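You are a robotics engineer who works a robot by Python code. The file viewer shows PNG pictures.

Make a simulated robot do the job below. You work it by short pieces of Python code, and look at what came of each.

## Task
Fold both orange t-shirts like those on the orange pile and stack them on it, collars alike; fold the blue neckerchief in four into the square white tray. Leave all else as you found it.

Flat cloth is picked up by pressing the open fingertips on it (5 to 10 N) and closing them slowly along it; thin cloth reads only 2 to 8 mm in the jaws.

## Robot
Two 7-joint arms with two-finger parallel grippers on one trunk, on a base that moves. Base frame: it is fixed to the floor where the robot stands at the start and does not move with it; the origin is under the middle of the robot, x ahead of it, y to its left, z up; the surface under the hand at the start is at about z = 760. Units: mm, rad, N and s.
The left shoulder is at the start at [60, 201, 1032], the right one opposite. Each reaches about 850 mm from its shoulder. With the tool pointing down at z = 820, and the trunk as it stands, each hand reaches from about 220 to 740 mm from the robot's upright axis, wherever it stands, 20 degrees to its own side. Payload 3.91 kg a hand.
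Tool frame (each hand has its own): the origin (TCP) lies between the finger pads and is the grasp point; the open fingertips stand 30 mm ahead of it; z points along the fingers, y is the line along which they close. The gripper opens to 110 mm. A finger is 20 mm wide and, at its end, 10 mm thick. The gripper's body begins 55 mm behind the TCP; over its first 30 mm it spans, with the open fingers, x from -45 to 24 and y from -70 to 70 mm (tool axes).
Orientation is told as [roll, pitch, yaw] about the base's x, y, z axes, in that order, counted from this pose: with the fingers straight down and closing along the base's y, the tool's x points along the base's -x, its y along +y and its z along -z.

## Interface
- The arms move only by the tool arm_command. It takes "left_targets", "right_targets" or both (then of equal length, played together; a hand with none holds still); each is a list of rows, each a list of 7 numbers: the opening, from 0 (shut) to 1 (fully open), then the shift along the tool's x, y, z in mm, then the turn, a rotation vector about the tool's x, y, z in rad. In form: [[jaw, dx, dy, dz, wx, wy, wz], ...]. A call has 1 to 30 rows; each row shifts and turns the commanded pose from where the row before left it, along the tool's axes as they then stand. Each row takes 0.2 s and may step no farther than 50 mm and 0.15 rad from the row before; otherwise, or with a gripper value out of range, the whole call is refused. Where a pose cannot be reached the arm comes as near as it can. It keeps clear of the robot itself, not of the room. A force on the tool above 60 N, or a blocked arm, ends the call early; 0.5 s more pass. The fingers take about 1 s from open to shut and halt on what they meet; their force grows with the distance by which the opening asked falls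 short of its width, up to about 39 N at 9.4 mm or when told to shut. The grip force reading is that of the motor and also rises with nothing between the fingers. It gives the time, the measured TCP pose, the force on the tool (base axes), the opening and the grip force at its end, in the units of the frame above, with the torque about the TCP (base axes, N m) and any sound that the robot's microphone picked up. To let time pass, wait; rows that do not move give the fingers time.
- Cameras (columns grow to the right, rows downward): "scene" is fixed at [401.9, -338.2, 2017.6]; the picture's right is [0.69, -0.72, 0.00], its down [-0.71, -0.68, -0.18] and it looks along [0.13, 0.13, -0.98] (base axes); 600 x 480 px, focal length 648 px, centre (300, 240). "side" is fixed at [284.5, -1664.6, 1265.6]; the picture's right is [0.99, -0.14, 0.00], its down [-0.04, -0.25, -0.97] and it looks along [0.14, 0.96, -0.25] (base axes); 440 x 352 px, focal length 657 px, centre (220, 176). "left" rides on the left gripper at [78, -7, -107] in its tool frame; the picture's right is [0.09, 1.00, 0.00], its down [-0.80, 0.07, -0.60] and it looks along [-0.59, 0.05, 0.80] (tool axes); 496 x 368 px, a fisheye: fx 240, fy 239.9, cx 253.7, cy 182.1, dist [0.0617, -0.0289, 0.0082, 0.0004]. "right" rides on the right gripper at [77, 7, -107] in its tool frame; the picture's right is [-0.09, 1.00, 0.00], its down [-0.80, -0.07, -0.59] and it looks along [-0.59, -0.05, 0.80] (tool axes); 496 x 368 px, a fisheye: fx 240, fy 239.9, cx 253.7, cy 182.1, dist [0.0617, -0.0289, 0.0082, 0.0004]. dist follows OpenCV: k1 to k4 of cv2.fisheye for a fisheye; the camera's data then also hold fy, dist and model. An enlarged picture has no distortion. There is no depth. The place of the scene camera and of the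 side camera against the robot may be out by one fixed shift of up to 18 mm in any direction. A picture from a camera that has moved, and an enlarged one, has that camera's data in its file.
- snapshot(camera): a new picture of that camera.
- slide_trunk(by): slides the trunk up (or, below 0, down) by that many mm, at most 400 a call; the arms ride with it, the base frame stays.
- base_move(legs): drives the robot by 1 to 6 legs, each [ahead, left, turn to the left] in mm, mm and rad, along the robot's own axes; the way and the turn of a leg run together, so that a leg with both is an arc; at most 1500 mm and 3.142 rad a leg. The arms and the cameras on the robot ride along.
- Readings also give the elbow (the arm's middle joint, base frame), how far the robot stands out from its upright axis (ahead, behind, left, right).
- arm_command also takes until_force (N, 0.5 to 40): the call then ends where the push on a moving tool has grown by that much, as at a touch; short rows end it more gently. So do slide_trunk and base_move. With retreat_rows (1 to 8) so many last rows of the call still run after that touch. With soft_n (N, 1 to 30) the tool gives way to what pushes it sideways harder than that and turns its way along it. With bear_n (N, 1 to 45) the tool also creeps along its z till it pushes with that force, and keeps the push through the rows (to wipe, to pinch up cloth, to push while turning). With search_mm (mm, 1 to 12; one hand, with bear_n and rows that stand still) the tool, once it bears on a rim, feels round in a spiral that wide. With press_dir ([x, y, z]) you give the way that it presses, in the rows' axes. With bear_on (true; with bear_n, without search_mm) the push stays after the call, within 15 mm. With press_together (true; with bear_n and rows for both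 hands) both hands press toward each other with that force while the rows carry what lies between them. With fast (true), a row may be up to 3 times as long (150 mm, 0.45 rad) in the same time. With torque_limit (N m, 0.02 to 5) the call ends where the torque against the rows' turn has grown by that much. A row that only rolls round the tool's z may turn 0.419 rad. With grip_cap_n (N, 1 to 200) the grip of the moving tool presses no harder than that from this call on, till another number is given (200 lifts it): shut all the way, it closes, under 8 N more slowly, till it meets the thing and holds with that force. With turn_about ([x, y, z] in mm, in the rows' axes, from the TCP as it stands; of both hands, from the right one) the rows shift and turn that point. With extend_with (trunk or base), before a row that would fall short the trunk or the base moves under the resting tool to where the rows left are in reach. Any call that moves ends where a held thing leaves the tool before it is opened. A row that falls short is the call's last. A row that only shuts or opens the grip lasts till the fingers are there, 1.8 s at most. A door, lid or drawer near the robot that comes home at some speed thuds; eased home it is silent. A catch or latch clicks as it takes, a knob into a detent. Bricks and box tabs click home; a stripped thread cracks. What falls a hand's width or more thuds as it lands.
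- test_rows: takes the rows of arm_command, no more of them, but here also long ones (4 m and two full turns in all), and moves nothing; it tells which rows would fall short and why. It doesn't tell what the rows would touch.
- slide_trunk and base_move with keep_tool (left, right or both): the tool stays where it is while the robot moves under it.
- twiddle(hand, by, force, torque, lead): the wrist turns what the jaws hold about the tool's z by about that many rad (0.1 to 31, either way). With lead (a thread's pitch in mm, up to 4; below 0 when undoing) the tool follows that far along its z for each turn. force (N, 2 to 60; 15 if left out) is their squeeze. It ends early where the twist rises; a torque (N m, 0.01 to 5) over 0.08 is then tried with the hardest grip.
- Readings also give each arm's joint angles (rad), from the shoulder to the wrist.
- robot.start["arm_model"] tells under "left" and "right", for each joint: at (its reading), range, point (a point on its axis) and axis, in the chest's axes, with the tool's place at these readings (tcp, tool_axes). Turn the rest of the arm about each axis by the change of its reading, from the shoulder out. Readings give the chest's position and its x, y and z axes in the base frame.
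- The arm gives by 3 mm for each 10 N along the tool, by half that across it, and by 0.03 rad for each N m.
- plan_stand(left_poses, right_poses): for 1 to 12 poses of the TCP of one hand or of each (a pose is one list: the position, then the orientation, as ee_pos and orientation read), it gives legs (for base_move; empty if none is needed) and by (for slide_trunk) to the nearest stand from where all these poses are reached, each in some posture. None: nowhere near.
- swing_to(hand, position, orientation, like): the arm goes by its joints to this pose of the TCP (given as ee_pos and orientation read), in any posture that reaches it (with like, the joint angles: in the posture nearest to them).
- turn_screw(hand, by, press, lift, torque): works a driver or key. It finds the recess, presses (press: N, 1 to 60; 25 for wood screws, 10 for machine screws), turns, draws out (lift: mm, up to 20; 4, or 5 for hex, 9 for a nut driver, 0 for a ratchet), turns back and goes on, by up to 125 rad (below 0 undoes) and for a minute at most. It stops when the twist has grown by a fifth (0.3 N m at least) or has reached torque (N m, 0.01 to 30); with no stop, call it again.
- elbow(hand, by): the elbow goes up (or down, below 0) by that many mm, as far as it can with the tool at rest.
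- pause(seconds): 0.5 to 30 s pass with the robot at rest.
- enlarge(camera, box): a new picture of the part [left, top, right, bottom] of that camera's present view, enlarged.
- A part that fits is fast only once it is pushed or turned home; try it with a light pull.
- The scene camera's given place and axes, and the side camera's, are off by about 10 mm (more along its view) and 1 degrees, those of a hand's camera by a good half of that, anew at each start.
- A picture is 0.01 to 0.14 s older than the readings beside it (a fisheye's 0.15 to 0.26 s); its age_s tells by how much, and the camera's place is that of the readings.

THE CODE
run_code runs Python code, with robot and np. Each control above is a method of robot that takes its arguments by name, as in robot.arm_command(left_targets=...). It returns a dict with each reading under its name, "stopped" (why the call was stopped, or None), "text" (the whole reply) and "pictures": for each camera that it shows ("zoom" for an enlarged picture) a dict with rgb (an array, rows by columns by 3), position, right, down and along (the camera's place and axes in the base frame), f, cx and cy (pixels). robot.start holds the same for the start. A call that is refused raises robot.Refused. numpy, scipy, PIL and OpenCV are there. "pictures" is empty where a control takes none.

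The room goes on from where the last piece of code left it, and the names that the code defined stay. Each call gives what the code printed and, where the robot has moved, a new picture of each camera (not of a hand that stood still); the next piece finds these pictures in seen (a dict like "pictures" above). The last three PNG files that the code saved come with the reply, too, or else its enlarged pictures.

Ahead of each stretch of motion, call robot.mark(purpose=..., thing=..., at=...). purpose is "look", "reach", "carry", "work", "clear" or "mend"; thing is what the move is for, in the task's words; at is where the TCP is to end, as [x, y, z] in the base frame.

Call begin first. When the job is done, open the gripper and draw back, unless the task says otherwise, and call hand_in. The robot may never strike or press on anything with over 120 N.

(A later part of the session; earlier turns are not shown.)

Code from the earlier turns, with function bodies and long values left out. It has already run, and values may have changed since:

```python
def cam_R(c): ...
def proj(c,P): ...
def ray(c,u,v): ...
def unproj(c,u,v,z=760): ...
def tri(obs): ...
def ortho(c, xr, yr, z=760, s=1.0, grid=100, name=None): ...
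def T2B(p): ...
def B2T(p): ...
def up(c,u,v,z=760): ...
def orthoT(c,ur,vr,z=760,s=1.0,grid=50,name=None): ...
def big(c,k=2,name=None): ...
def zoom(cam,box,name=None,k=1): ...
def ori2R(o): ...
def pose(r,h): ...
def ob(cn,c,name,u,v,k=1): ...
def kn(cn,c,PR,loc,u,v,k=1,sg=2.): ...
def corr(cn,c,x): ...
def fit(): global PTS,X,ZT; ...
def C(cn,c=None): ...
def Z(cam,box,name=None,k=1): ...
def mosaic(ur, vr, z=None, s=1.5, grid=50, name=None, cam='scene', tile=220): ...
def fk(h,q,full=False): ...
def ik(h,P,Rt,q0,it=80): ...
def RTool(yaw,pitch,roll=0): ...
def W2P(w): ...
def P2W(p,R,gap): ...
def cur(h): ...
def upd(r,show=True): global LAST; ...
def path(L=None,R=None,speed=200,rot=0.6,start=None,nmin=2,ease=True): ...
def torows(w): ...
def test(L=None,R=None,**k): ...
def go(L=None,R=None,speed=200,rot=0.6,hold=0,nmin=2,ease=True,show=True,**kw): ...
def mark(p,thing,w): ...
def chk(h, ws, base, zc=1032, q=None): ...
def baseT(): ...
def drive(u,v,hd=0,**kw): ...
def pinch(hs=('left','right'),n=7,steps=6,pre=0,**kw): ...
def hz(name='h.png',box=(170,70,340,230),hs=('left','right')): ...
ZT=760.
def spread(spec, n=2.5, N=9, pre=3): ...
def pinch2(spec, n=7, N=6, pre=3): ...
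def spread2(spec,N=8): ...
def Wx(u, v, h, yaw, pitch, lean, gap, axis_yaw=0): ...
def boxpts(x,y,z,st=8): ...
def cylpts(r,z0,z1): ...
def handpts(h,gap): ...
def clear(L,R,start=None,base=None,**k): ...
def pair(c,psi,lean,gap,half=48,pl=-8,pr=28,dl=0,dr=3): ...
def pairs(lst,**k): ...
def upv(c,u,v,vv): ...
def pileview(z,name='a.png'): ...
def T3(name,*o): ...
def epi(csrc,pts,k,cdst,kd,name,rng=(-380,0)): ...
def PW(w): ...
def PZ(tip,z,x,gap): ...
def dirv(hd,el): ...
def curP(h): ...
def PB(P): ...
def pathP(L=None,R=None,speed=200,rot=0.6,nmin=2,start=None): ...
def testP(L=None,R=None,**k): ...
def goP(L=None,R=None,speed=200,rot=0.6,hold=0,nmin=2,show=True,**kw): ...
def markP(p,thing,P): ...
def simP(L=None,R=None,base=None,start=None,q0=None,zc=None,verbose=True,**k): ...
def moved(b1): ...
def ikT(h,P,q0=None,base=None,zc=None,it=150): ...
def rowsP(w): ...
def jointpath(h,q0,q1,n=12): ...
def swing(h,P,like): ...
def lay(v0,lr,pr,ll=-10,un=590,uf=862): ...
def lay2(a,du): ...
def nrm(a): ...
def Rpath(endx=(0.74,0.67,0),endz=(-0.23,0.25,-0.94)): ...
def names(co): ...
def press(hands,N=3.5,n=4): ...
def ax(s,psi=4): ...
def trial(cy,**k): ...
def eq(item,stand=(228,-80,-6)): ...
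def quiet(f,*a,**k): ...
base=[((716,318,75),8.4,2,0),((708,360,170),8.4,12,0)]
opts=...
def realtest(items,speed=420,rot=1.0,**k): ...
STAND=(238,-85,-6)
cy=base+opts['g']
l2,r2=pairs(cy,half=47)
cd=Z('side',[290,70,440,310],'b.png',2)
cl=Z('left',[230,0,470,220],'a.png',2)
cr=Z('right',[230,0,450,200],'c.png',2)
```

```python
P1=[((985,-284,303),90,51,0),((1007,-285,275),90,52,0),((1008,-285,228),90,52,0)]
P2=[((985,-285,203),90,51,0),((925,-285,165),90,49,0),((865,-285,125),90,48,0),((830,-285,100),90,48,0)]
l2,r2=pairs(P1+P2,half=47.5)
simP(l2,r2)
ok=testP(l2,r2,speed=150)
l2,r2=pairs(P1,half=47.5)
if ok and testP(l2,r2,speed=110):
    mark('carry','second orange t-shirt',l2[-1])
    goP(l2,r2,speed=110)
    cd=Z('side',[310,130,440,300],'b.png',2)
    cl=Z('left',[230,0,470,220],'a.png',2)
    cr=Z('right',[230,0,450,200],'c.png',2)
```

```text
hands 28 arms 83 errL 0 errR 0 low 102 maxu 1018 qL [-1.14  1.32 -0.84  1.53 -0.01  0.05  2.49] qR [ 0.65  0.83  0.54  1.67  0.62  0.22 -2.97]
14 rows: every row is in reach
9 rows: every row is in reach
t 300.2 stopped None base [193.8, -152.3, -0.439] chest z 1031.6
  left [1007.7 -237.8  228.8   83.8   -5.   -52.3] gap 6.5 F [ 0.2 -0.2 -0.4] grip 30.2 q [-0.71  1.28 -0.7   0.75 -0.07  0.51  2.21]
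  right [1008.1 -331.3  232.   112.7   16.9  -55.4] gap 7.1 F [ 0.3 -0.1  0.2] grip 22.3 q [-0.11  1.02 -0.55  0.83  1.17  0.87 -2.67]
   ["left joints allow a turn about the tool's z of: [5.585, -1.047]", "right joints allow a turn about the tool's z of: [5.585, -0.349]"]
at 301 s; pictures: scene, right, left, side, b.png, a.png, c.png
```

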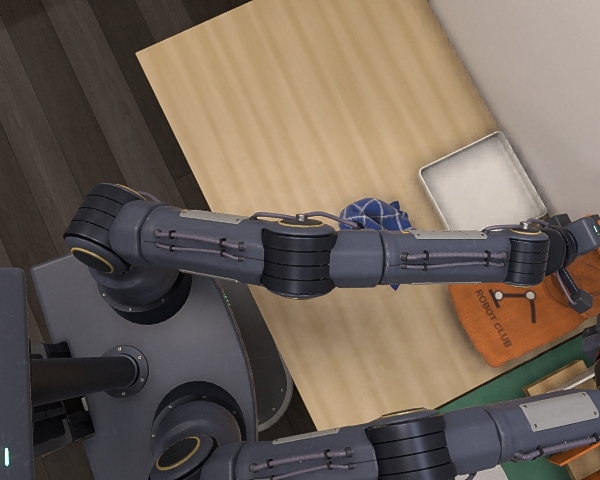

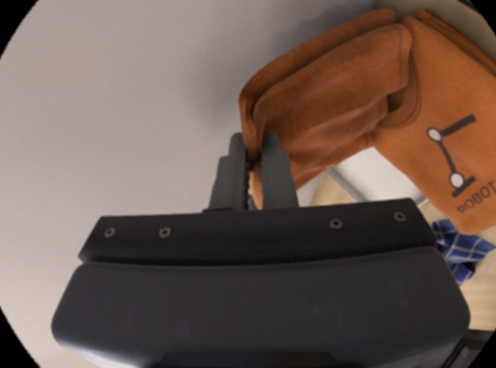

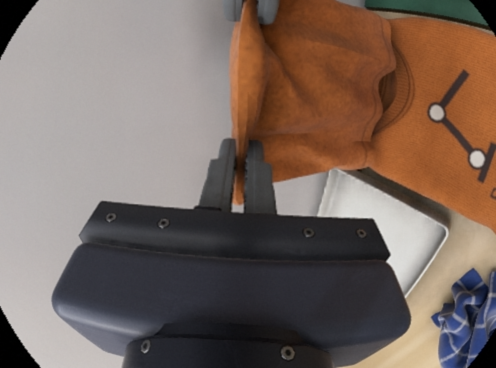

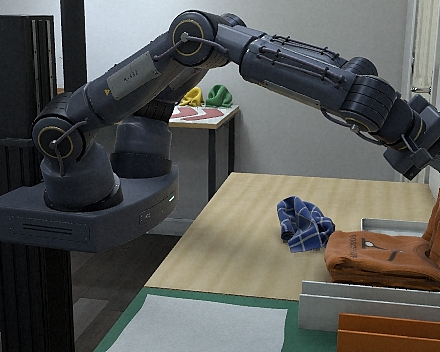

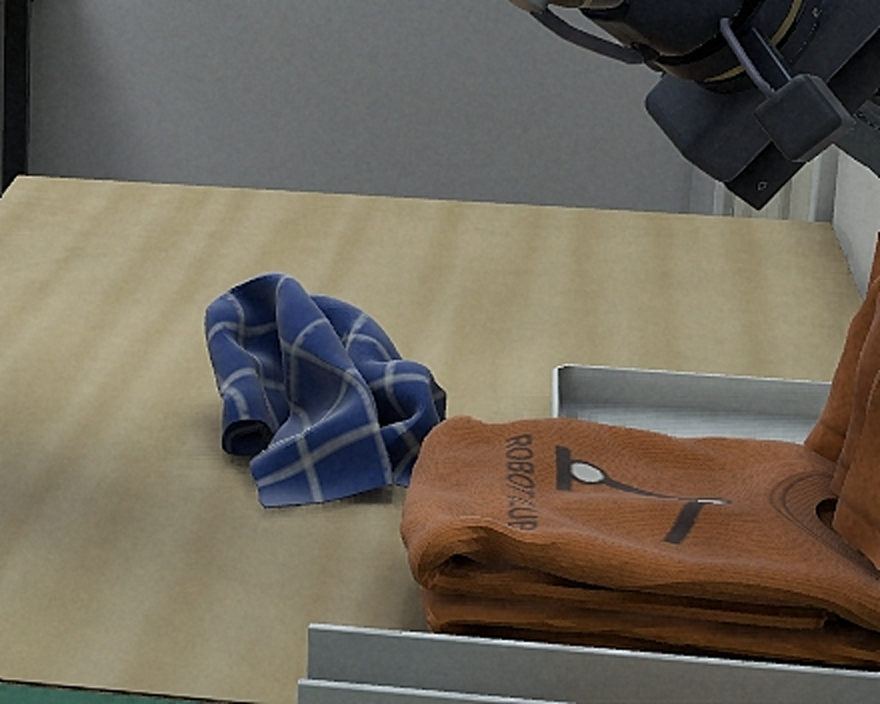

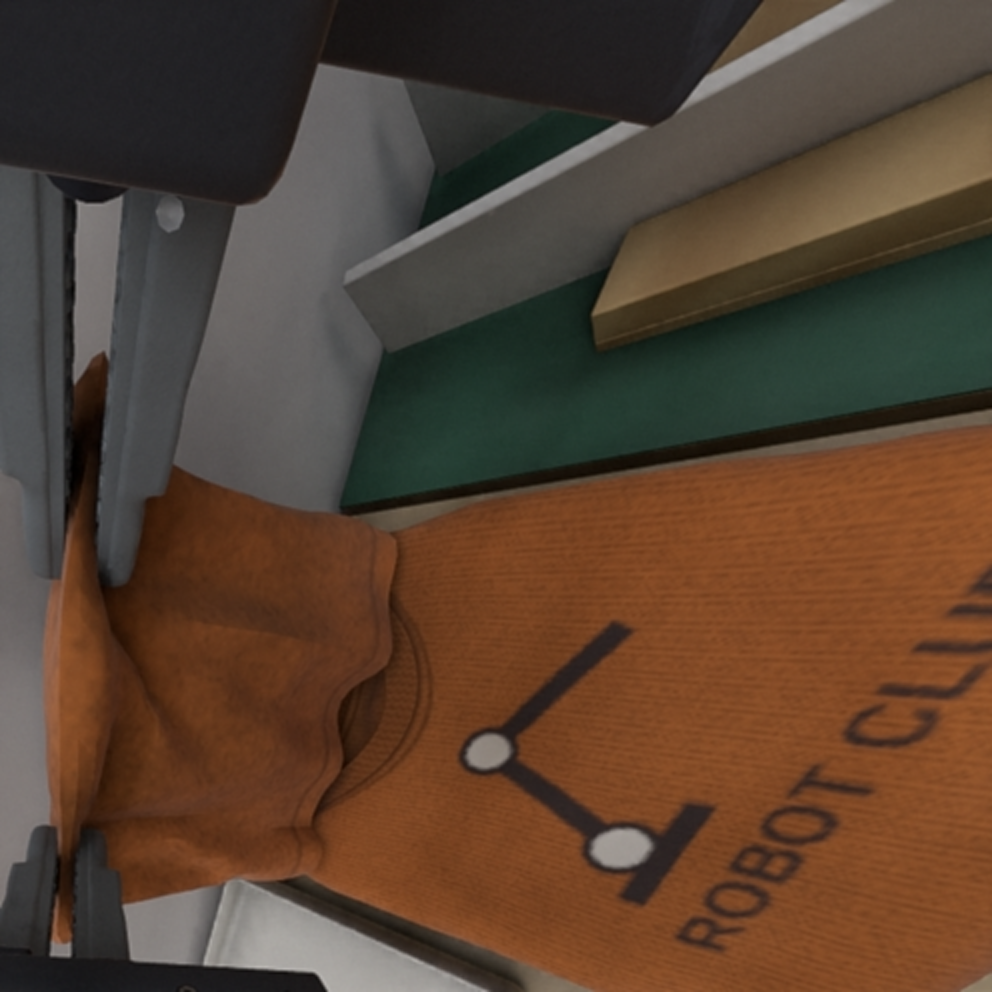

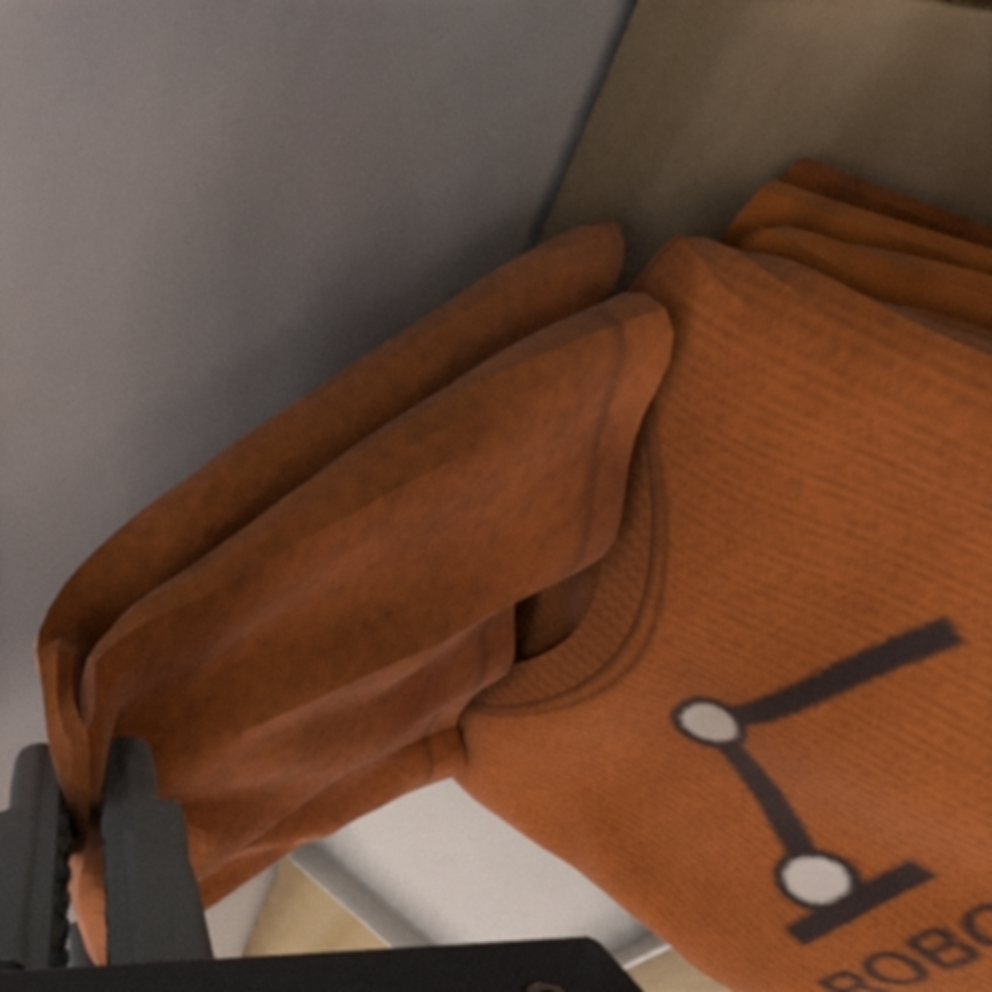

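```python
P2=[((987,-285,207),90,51,0),((927,-285,168),90,49,0),((868,-285,128),90,48,0),((834,-285,101),90,48,0)]
l2,r2=pairs(P2,half=47.5)
if testP(l2,r2,speed=110):
    mark('carry','second orange t-shirt',l2[-1])
    goP(l2,r2,speed=110)
    cd=Z('side',[310,190,440,300],'b.png',2)
    pileview(ZT+80)
    hz()
```

```text
11 rows: every row is in reach
t 303.4 stopped None base [193.8, -152.3, -0.439] chest z 1032.0
  left [ 833.5 -237.4  101.    84.    -5.2  -48.5] gap 6.5 F [ 0.4 -0.4  0. ] grip 29.9 q [-1.15  1.31 -0.86  1.54  0.02  0.04  2.46]
  right [ 833.8 -332.7  103.8  111.8   18.1  -51.6] gap 7.1 F [0.8 0.2 0.3] grip 22.6 q [ 0.64  0.82  0.54  1.68  0.67  0.22 -3.01]
   ["left joints allow a turn about the tool's z of: [6.283, -1.745]", "right joints allow a turn about the tool's z of: [6.283, -1.571]"]
at 304 s; pictures: scene, right, left, side, b.png, a.png, h.png
```

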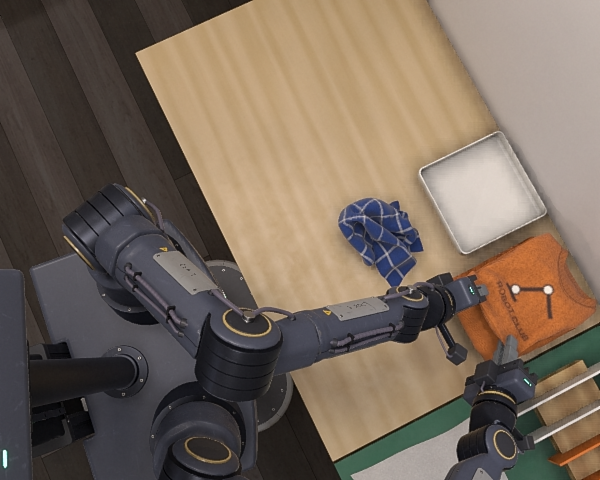

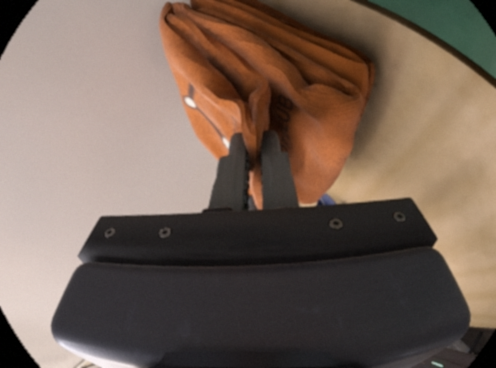

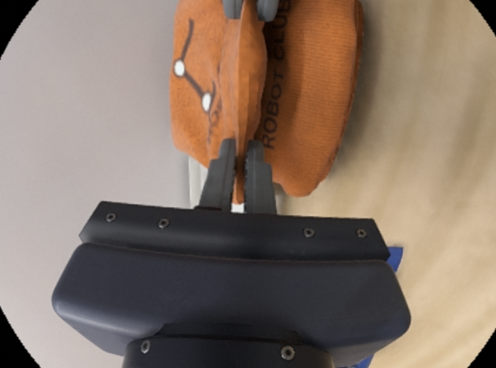

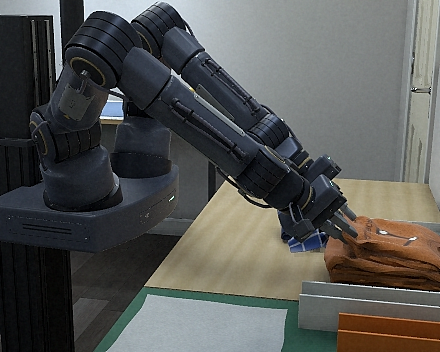

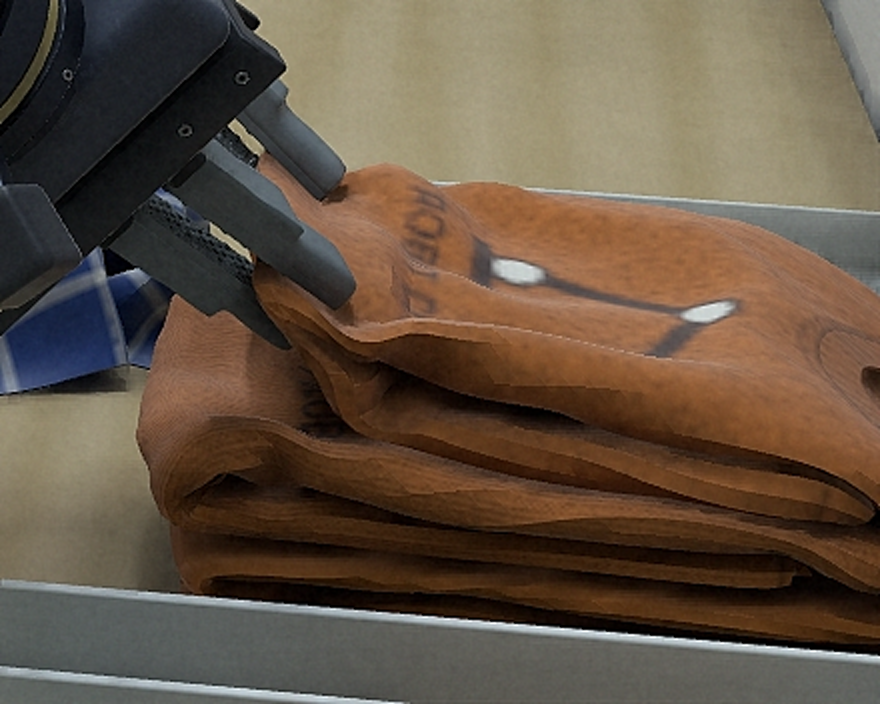

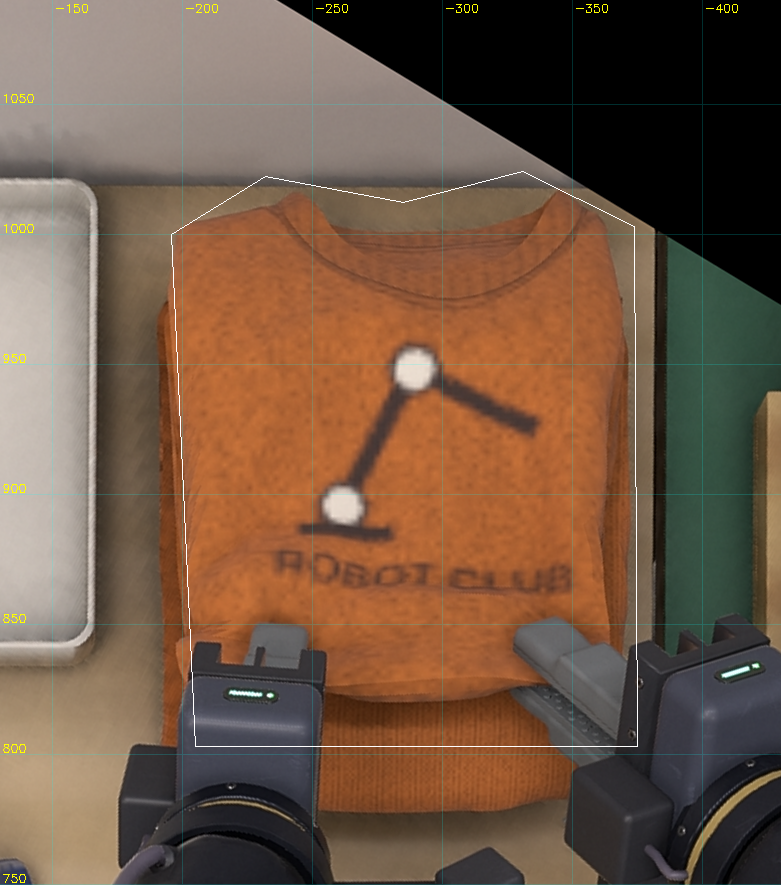

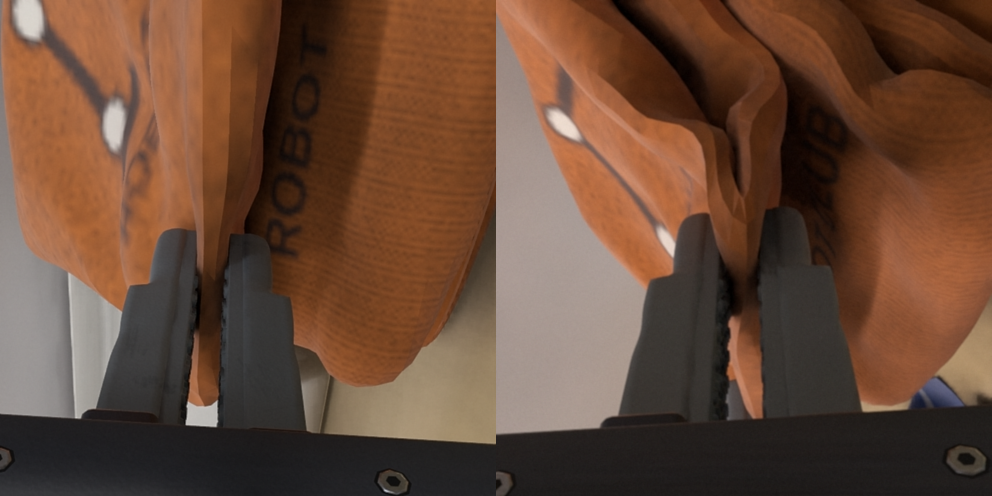

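```python
la,ra=pairs([((816,-287,99),90,48,0)],half=47.5)
lb,rb=pairs([((816,-287,99),90,48,24)],half=47.5)
lc,rc=pairs([((785,-287,116),90,48,26),((745,-280,160),88,46,28)],half=49)
if testP(la+lb+lc,ra+rb+rc,speed=80):
    mark('carry','second orange t-shirt',la[-1])
    goP(la,ra,speed=35,show=False)
    mark('clear','second orange t-shirt',lc[-1])
    goP(lb,rb,hold=2,show=False)
    goP(lc,rc,speed=90)
    cd=Z('side',[310,190,440,300],'b.png',2)
    pileview(ZT+80)
    hz()
```

```text
9 rows: every row is in reach
t 308.2 stopped None base [193.8, -152.3, -0.439] chest z 1031.5
  left [ 746.8 -231.3  160.9   82.3   -5.3  -46.2] gap 27.2 F [ 0.  -0.1  0. ] grip 0.0 q [-1.39  1.1  -0.9   1.79  0.03  0.11  2.42]
  right [ 743.7 -328.4  163.6  109.    19.3  -49.8] gap 27.2 F [ 0.6 -0.1  0.1] grip 0.0 q [ 0.94  0.56  0.84  2.01  0.32  0.16 -2.59]
   ["left joints allow a turn about the tool's z of: [6.283, -1.745]", "right joints allow a turn about the tool's z of: [6.283, -1.92]"]
at 308 s; pictures: scene, right, left, side, b.png, a.png, h.png
```

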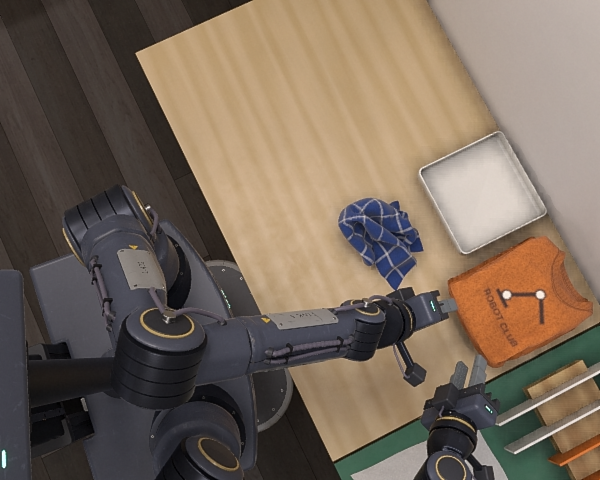

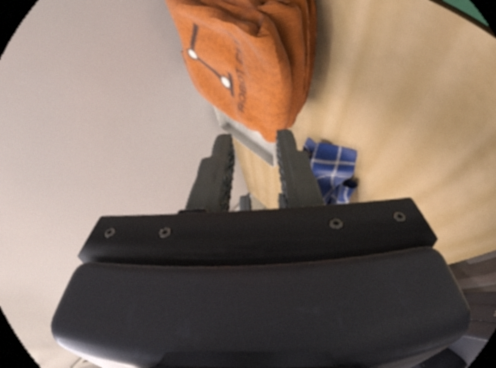

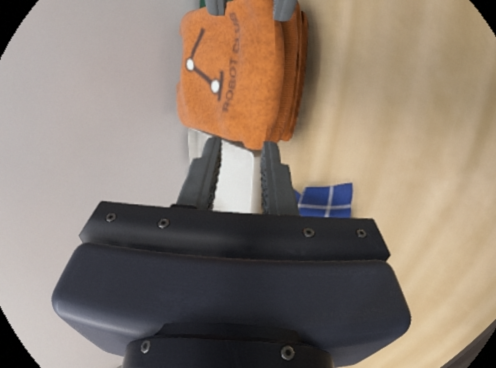

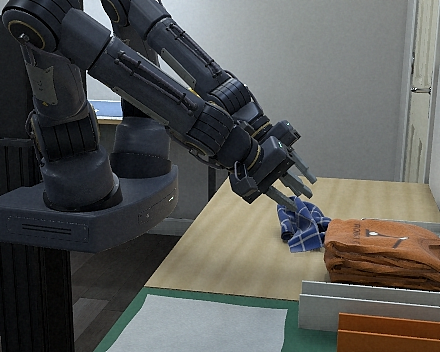

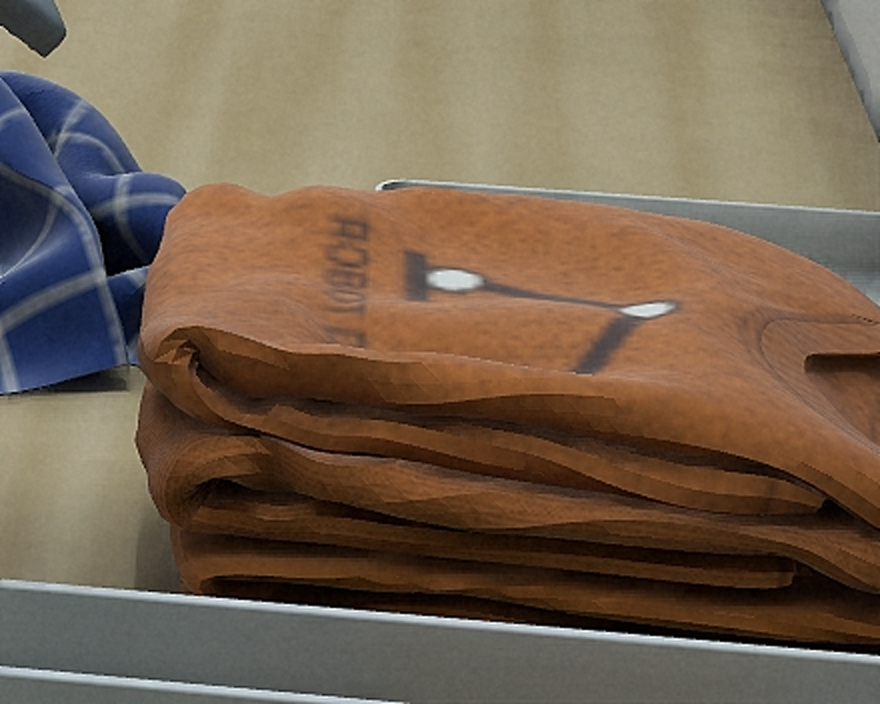

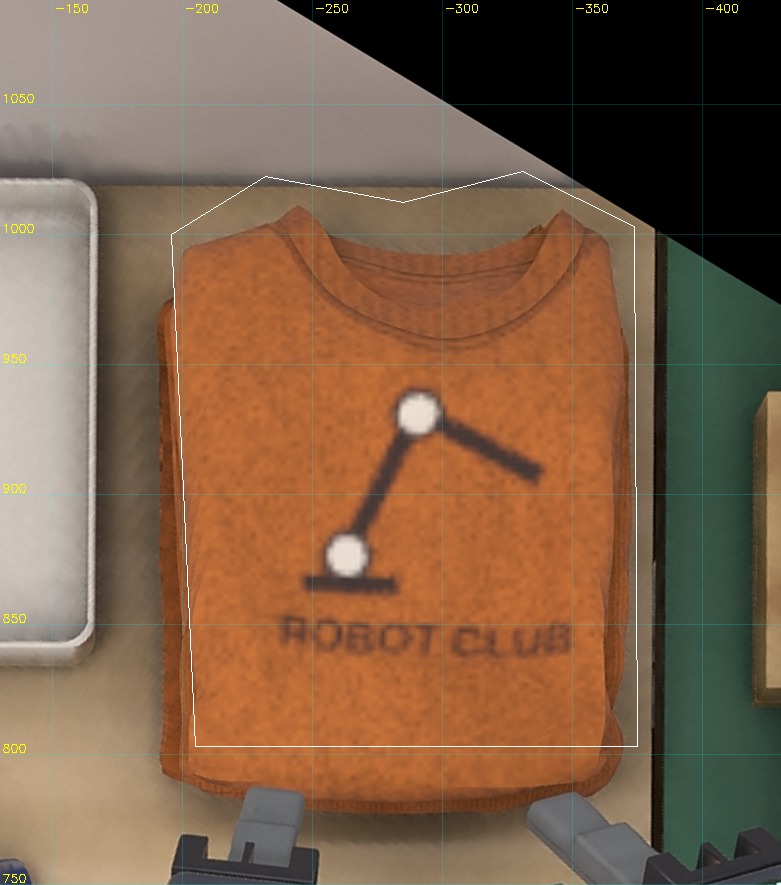

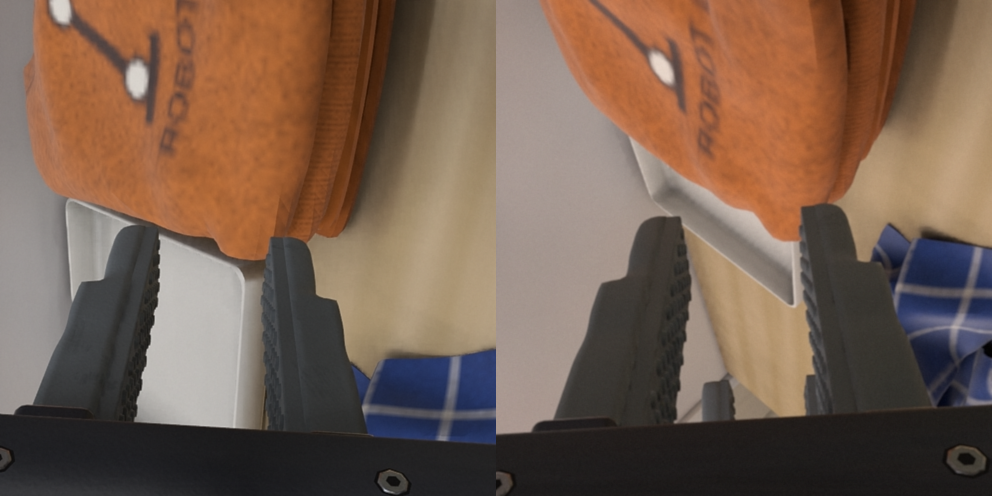

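```python
mosaic((650,840),(-190,40),z=768,s=4,grid=20,name='m.png')
cs=Z('scene',[325,190,445,300],'a.png',1.8)
cr=Z('right',[290,125,375,210],'b.png',2)
```

```text
at 308 s; pictures: m.png, a.png, b.png
```

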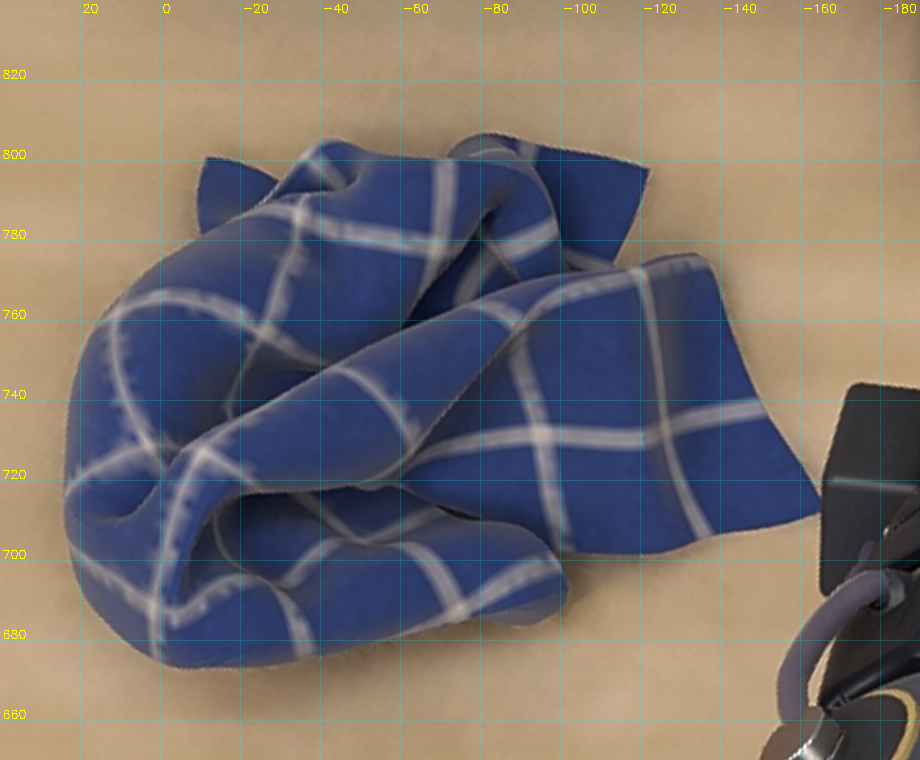

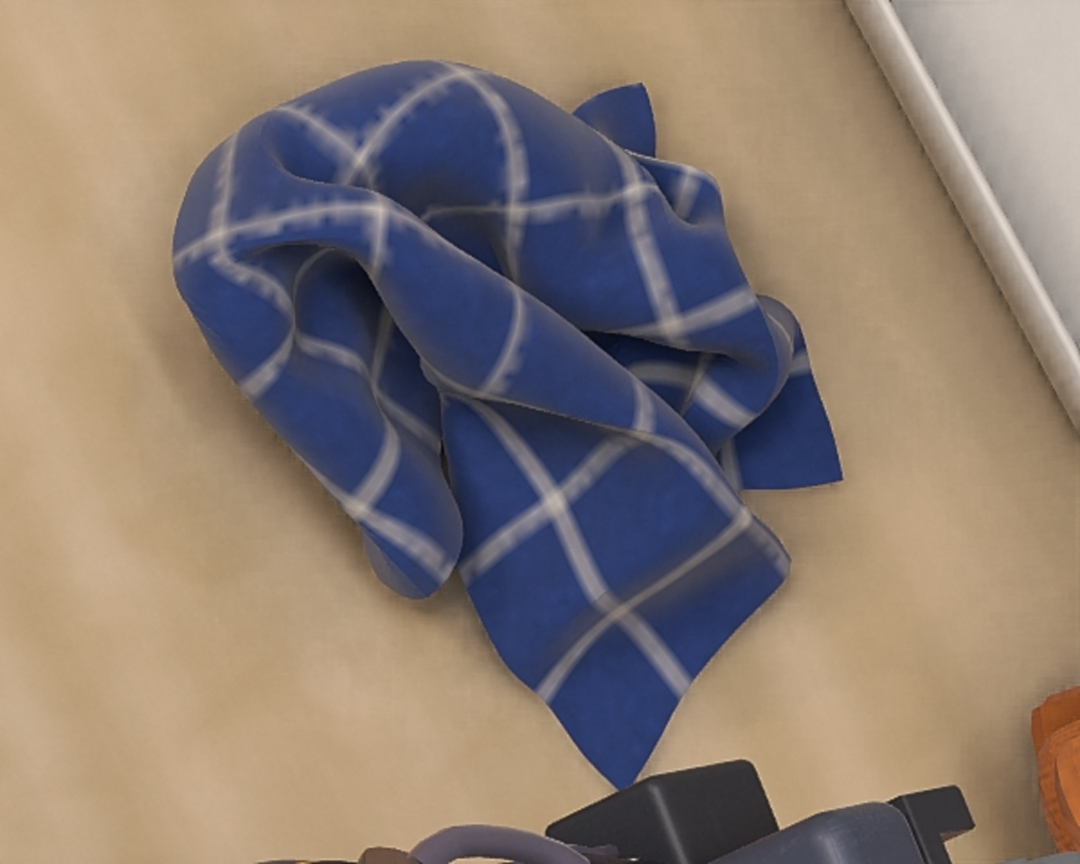

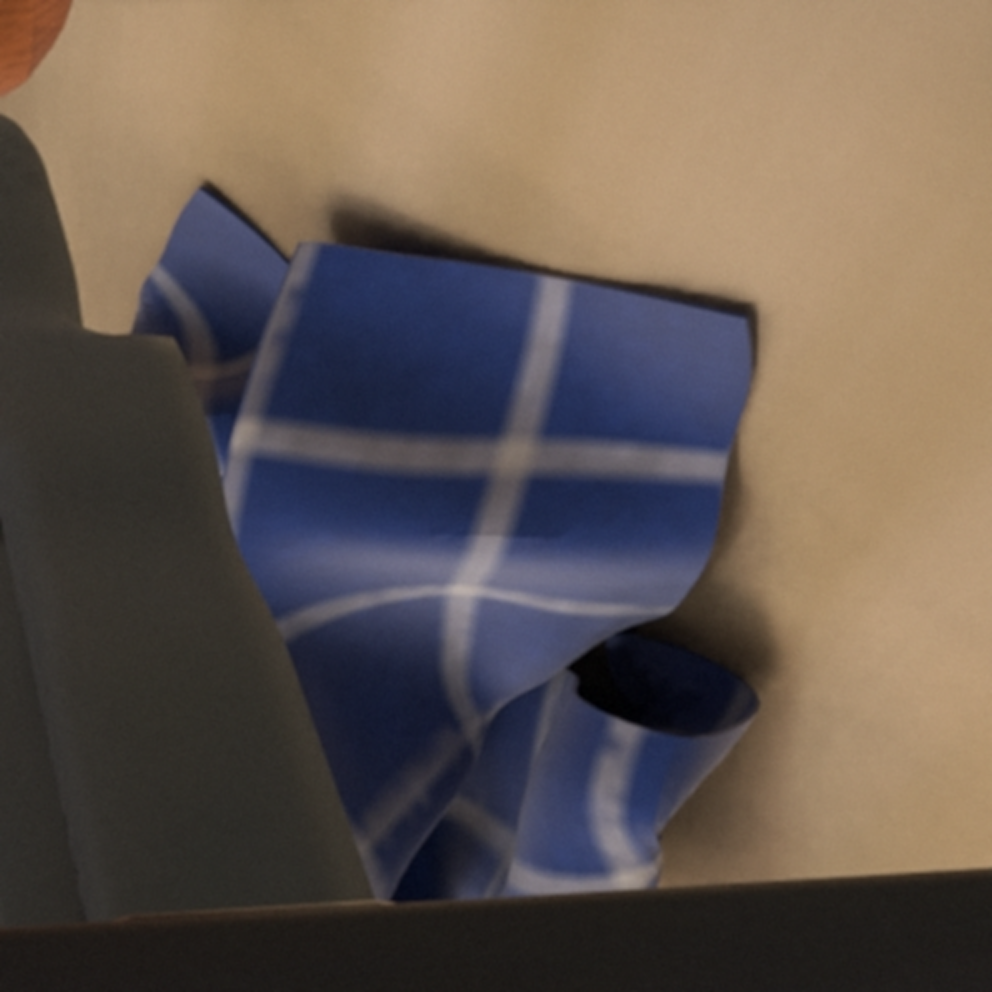

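```python
T3('A',(cs,628,790,1.8),(cr,748,319,2))
T3('e1',(cs,790,560,1.8),(cr,302,243,2))
T3('x1',(cs,617,613,1.8),(cr,515,455,2))
T3('x2',(cs,553,505,1.8),(cr,463,592,2))
T3('l1',(cs,542,697,1.8),(cr,725,467,2))
T3('l2',(cs,685,692,1.8),(cr,555,278,2))
T3('l3',(cs,466,577,1.8),(cr,673,610,2))
T3('B',(cs,843,479,1.8),(cr,204,189,2))
LL=[[720,-120,200,85,-20,-30,28],[670,60,215,90,-50,-10,28],[650,130,215,90,-65,0,30]]
RR=[[722,-300,165,70,10,-30,28],[708,-215,105,10,0,-10,28],[715,-158,40,-27,0,0,28]]
simP(LL,RR); print(testP(LL,RR,speed=220,rot=0.7))
```

```text
A [ 715.9 -166.2    1.4] [0.5 0.5]
e1 [ 778.  -134.4    7.3] [1.1 1.1]
x1 [ 732.9 -126.9   13.2] [1.6 1.6]
x2 [730.1 -96.7  20.2] [1.6 1.6]
l1 [ 708.3 -136.5    2.2] [1.2 1.2]
l2 [ 741.1 -151.3    0.9] [1.6 1.6]
l3 [ 704.5 -101.9    5.3] [0.7 0.7]
B [ 800.7 -122.2    0.7] [0.8 0.8]
hands 31 arms 80 errL 0 errR 0 low 120 maxu 765 qL [ 0.59  0.41 -0.06  1.78  0.69  1.45  0.74] qR [-1.04  1.4  -1.18  1.56  1.02  1.07  0.08]
19 rows: every row is in reach
True
at 308 s; pictures: scene, side
```

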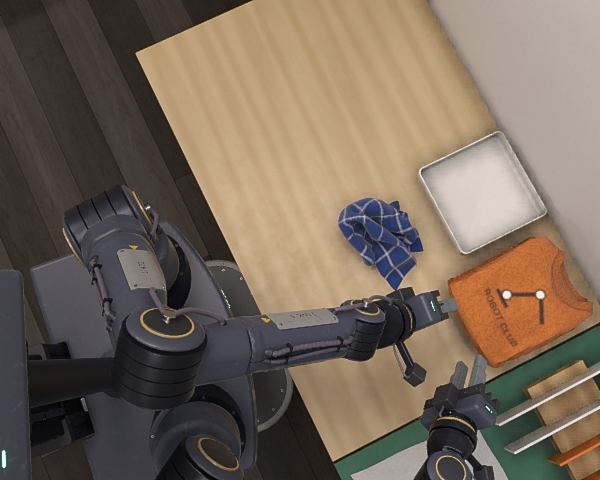

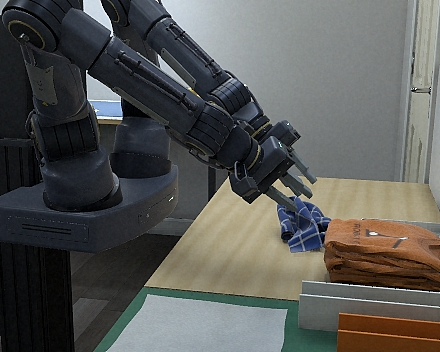

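```python
RR[-1]=[719,-157,35,-23,0,2,28]
if testP(LL,RR,speed=220,rot=0.7):
    mark('reach','corner of the blue neckerchief',RR[-1])
    goP(LL,RR,speed=220,rot=0.7)
    cr=Z('right',[170,40,330,200],'b.png',2)
    orthoT(cr,(680,780),(-200,-100),ZT+1,7,10,'a.png')
```

```text
19 rows: every row is in reach
t 313.4 stopped None base [193.7, -152.3, -0.439] chest z 1031.5
  left [650.5 129.8 212.5  90.4 -65.2   0.4] gap 30.3 F [-0.1 -0.3 -0.1] grip 0.0 q [ 0.58  0.4  -0.08  1.8   0.7   1.46  0.72]
  right [ 719.9 -157.6   33.5  -23.     0.2    1.5] gap 27.2 F [ 0.6 -0.3  0.1] grip 0.0 q [-1.    1.3  -1.05  1.58  0.91  0.95  0.05]
   ["left joints allow a turn about the tool's z of: [5.411, -2.443]", "right joints allow a turn about the tool's z of: [3.142, -4.363]"]
at 313 s; pictures: scene, right, left, side, b.png, a.png
```

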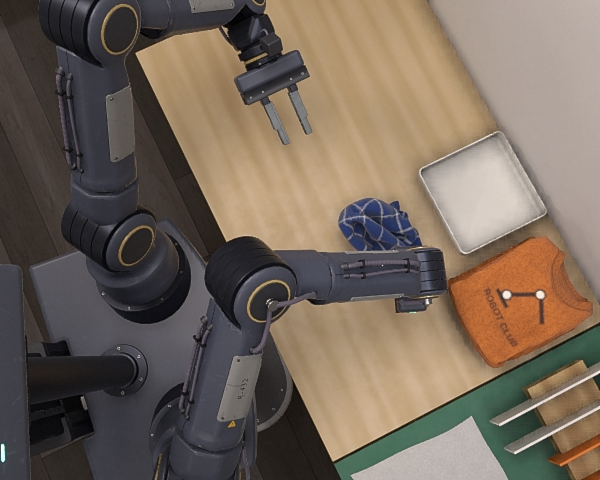

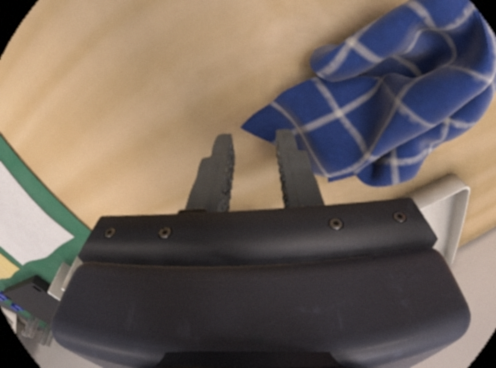

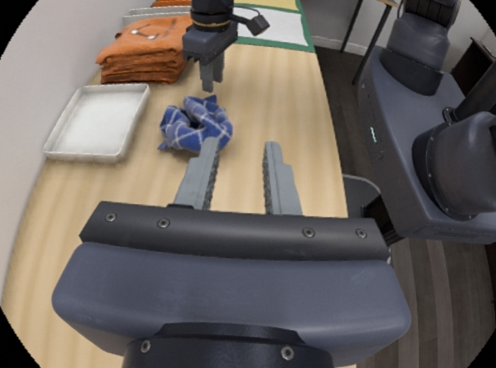

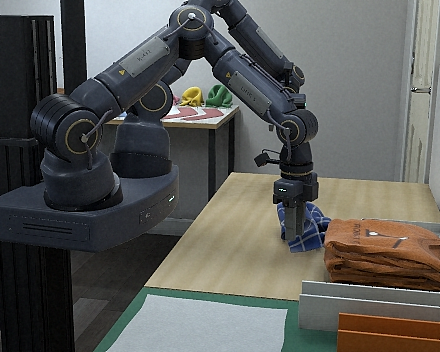

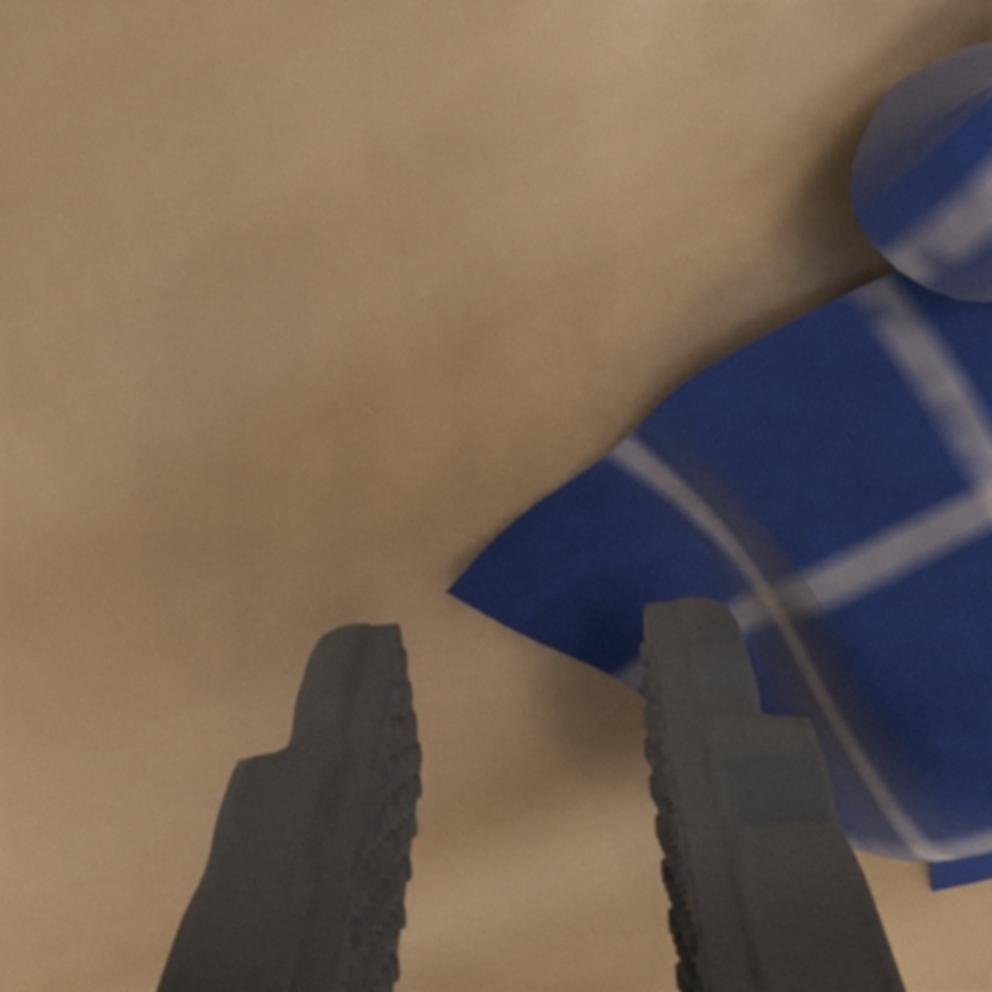

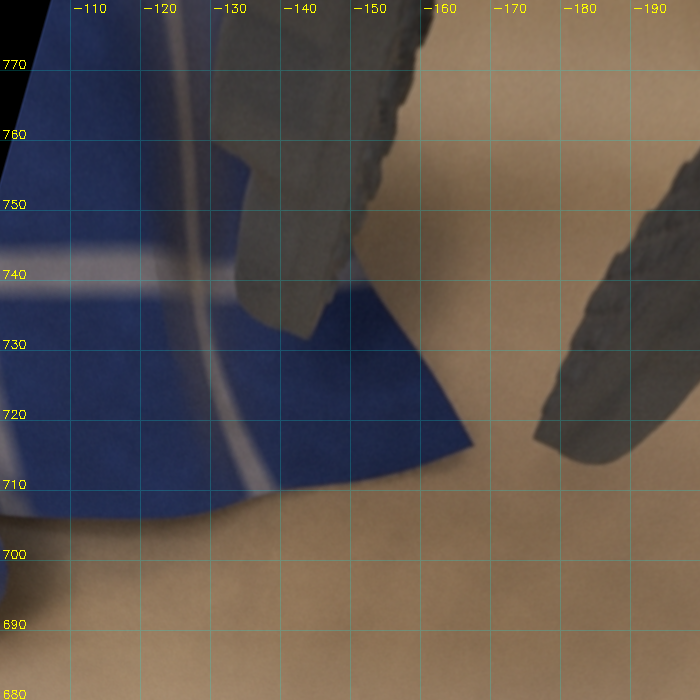

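```python
Rg=[720.6,-157.4,1.5,-23,0,1.5,28]
mark('reach','corner of the blue neckerchief',Rg)
goP(None,[Rg],speed=60,show=False)
pinch2({'right':1},n=7,N=6)
cr=Z('right',[200,80,310,190],'b.png',2)
cd=Z('side',[265,195,345,260],'c.png',2)
```

```text
t 317.1 stopped None base [193.7, -152.3, -0.439] chest z 1031.5
  left [650.2 129.5 212.6  90.3 -65.2   0.4] gap 30.3 F [-0.3 -0.1  0.1] grip 0.1 q [ 0.58  0.4  -0.08  1.8   0.7   1.46  0.72]
  right [ 725.8 -146.1    1.2  -23.1   -0.     1.9] gap 1.4 F [-0.2 -1.9  6.5] grip 38.4 q [-0.96  1.36 -0.99  1.54  0.94  0.9   0.06]
   ["right joints allow a turn about the tool's z of: [2.967, -4.363]"]
at 317 s; pictures: scene, right, side, b.png, c.png
```

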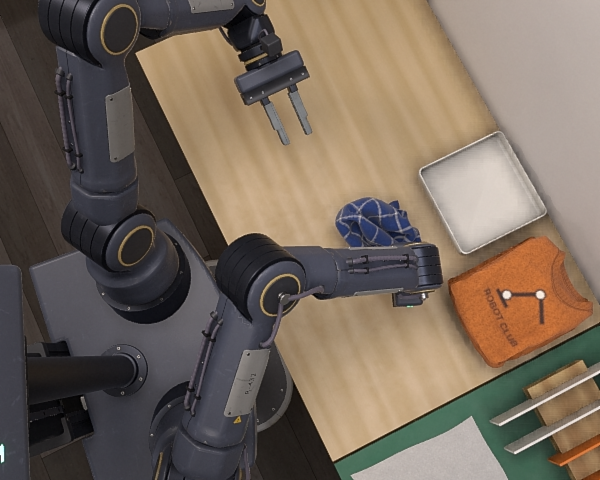

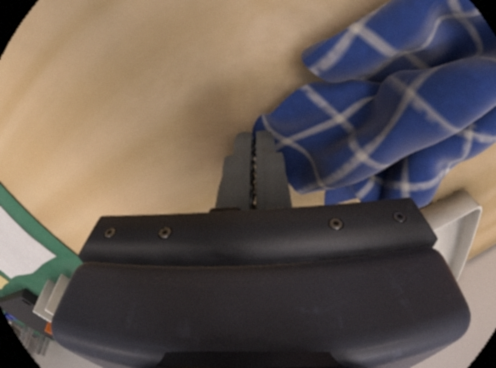

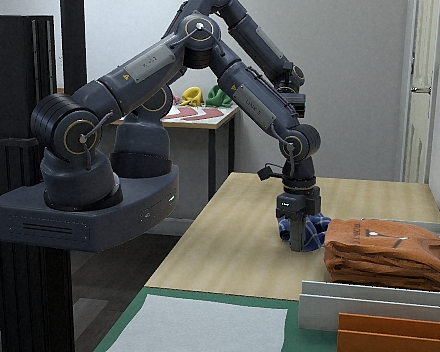

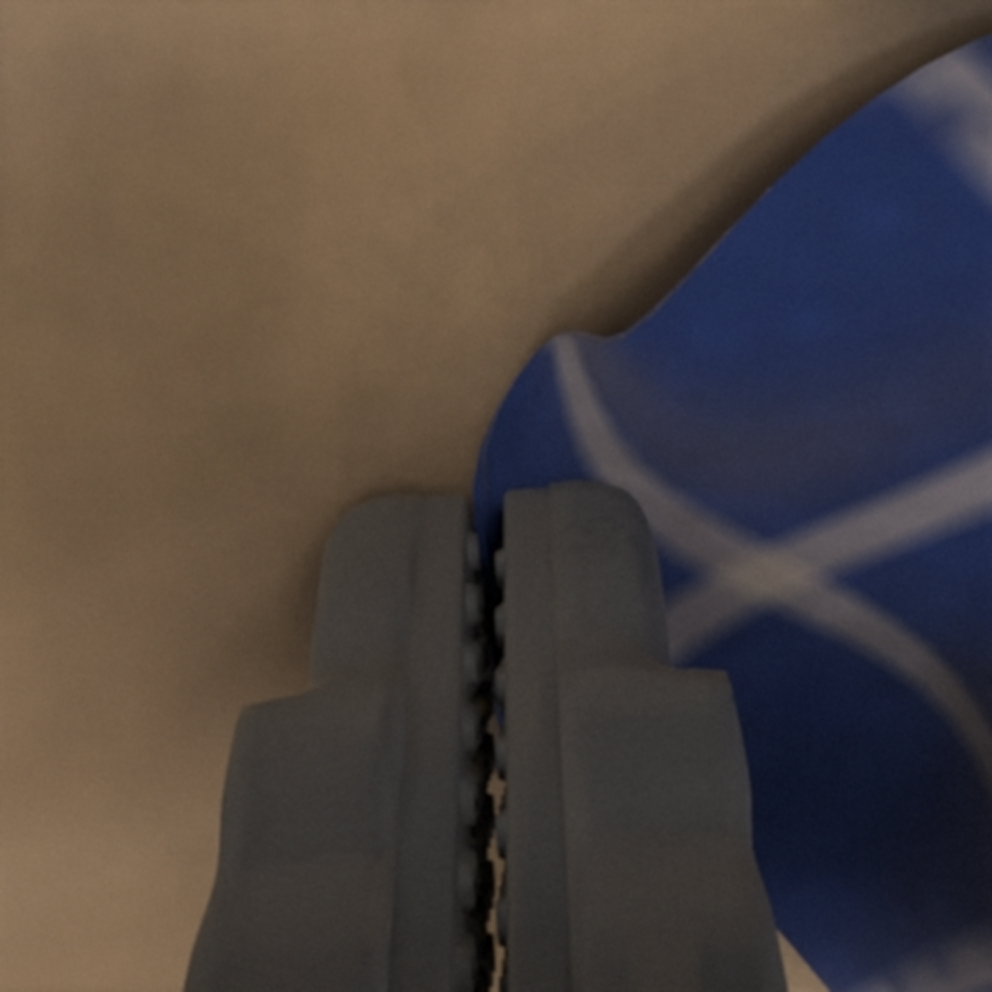

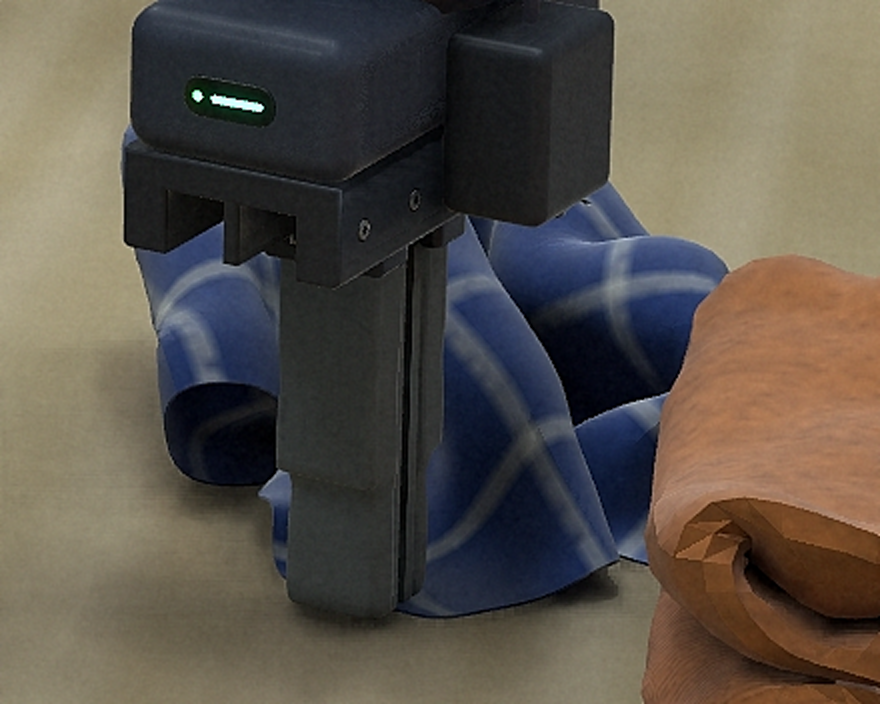

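```python
RR=[[727,-135,50,-25,0,2,0],[725,-95,190,-45,0,12,0],[710,-70,360,-72,0,32,0],[695,-70,490,-90,0,45,0]]
simP(None,RR)
if testP(None,RR,speed=220):
    mark('carry','blue neckerchief',RR[-1])
    goP(None,RR,speed=220)
    cd=Z('side',[210,0,380,240],'b.png',2.4)
    cl=Z('left',[90,0,340,190],'a.png',2)
```

```text
hands 174 arms 188 errL 0 errR 0 low 82 maxu 776 qL [ 0.58  0.42 -0.08  1.78  0.7   1.46  0.73] qR [-1.72  1.09 -1.9   1.33  0.8   1.24  1.53]
14 rows: every row is in reach
t 321.5 stopped None base [193.7, -152.3, -0.439] chest z 1031.3
  left [650.3 129.4 212.6  90.4 -65.2   0.4] gap 30.3 F [-0.1 -0.3  0. ] grip 0.0 q [ 0.58  0.4  -0.08  1.8   0.7   1.46  0.72]
  right [696.1 -68.6 487.5 -89.9   0.3  44.7] gap 1.4 F [ 0.  -0.4 -0.1] grip 39.3 q [-1.74  0.63 -1.26  1.34 -0.04  1.05  2.05]
   ["right joints allow a turn about the tool's z of: [0.698, -5.411]"]
at 324 s; pictures: scene, right, side, b.png, a.png
```

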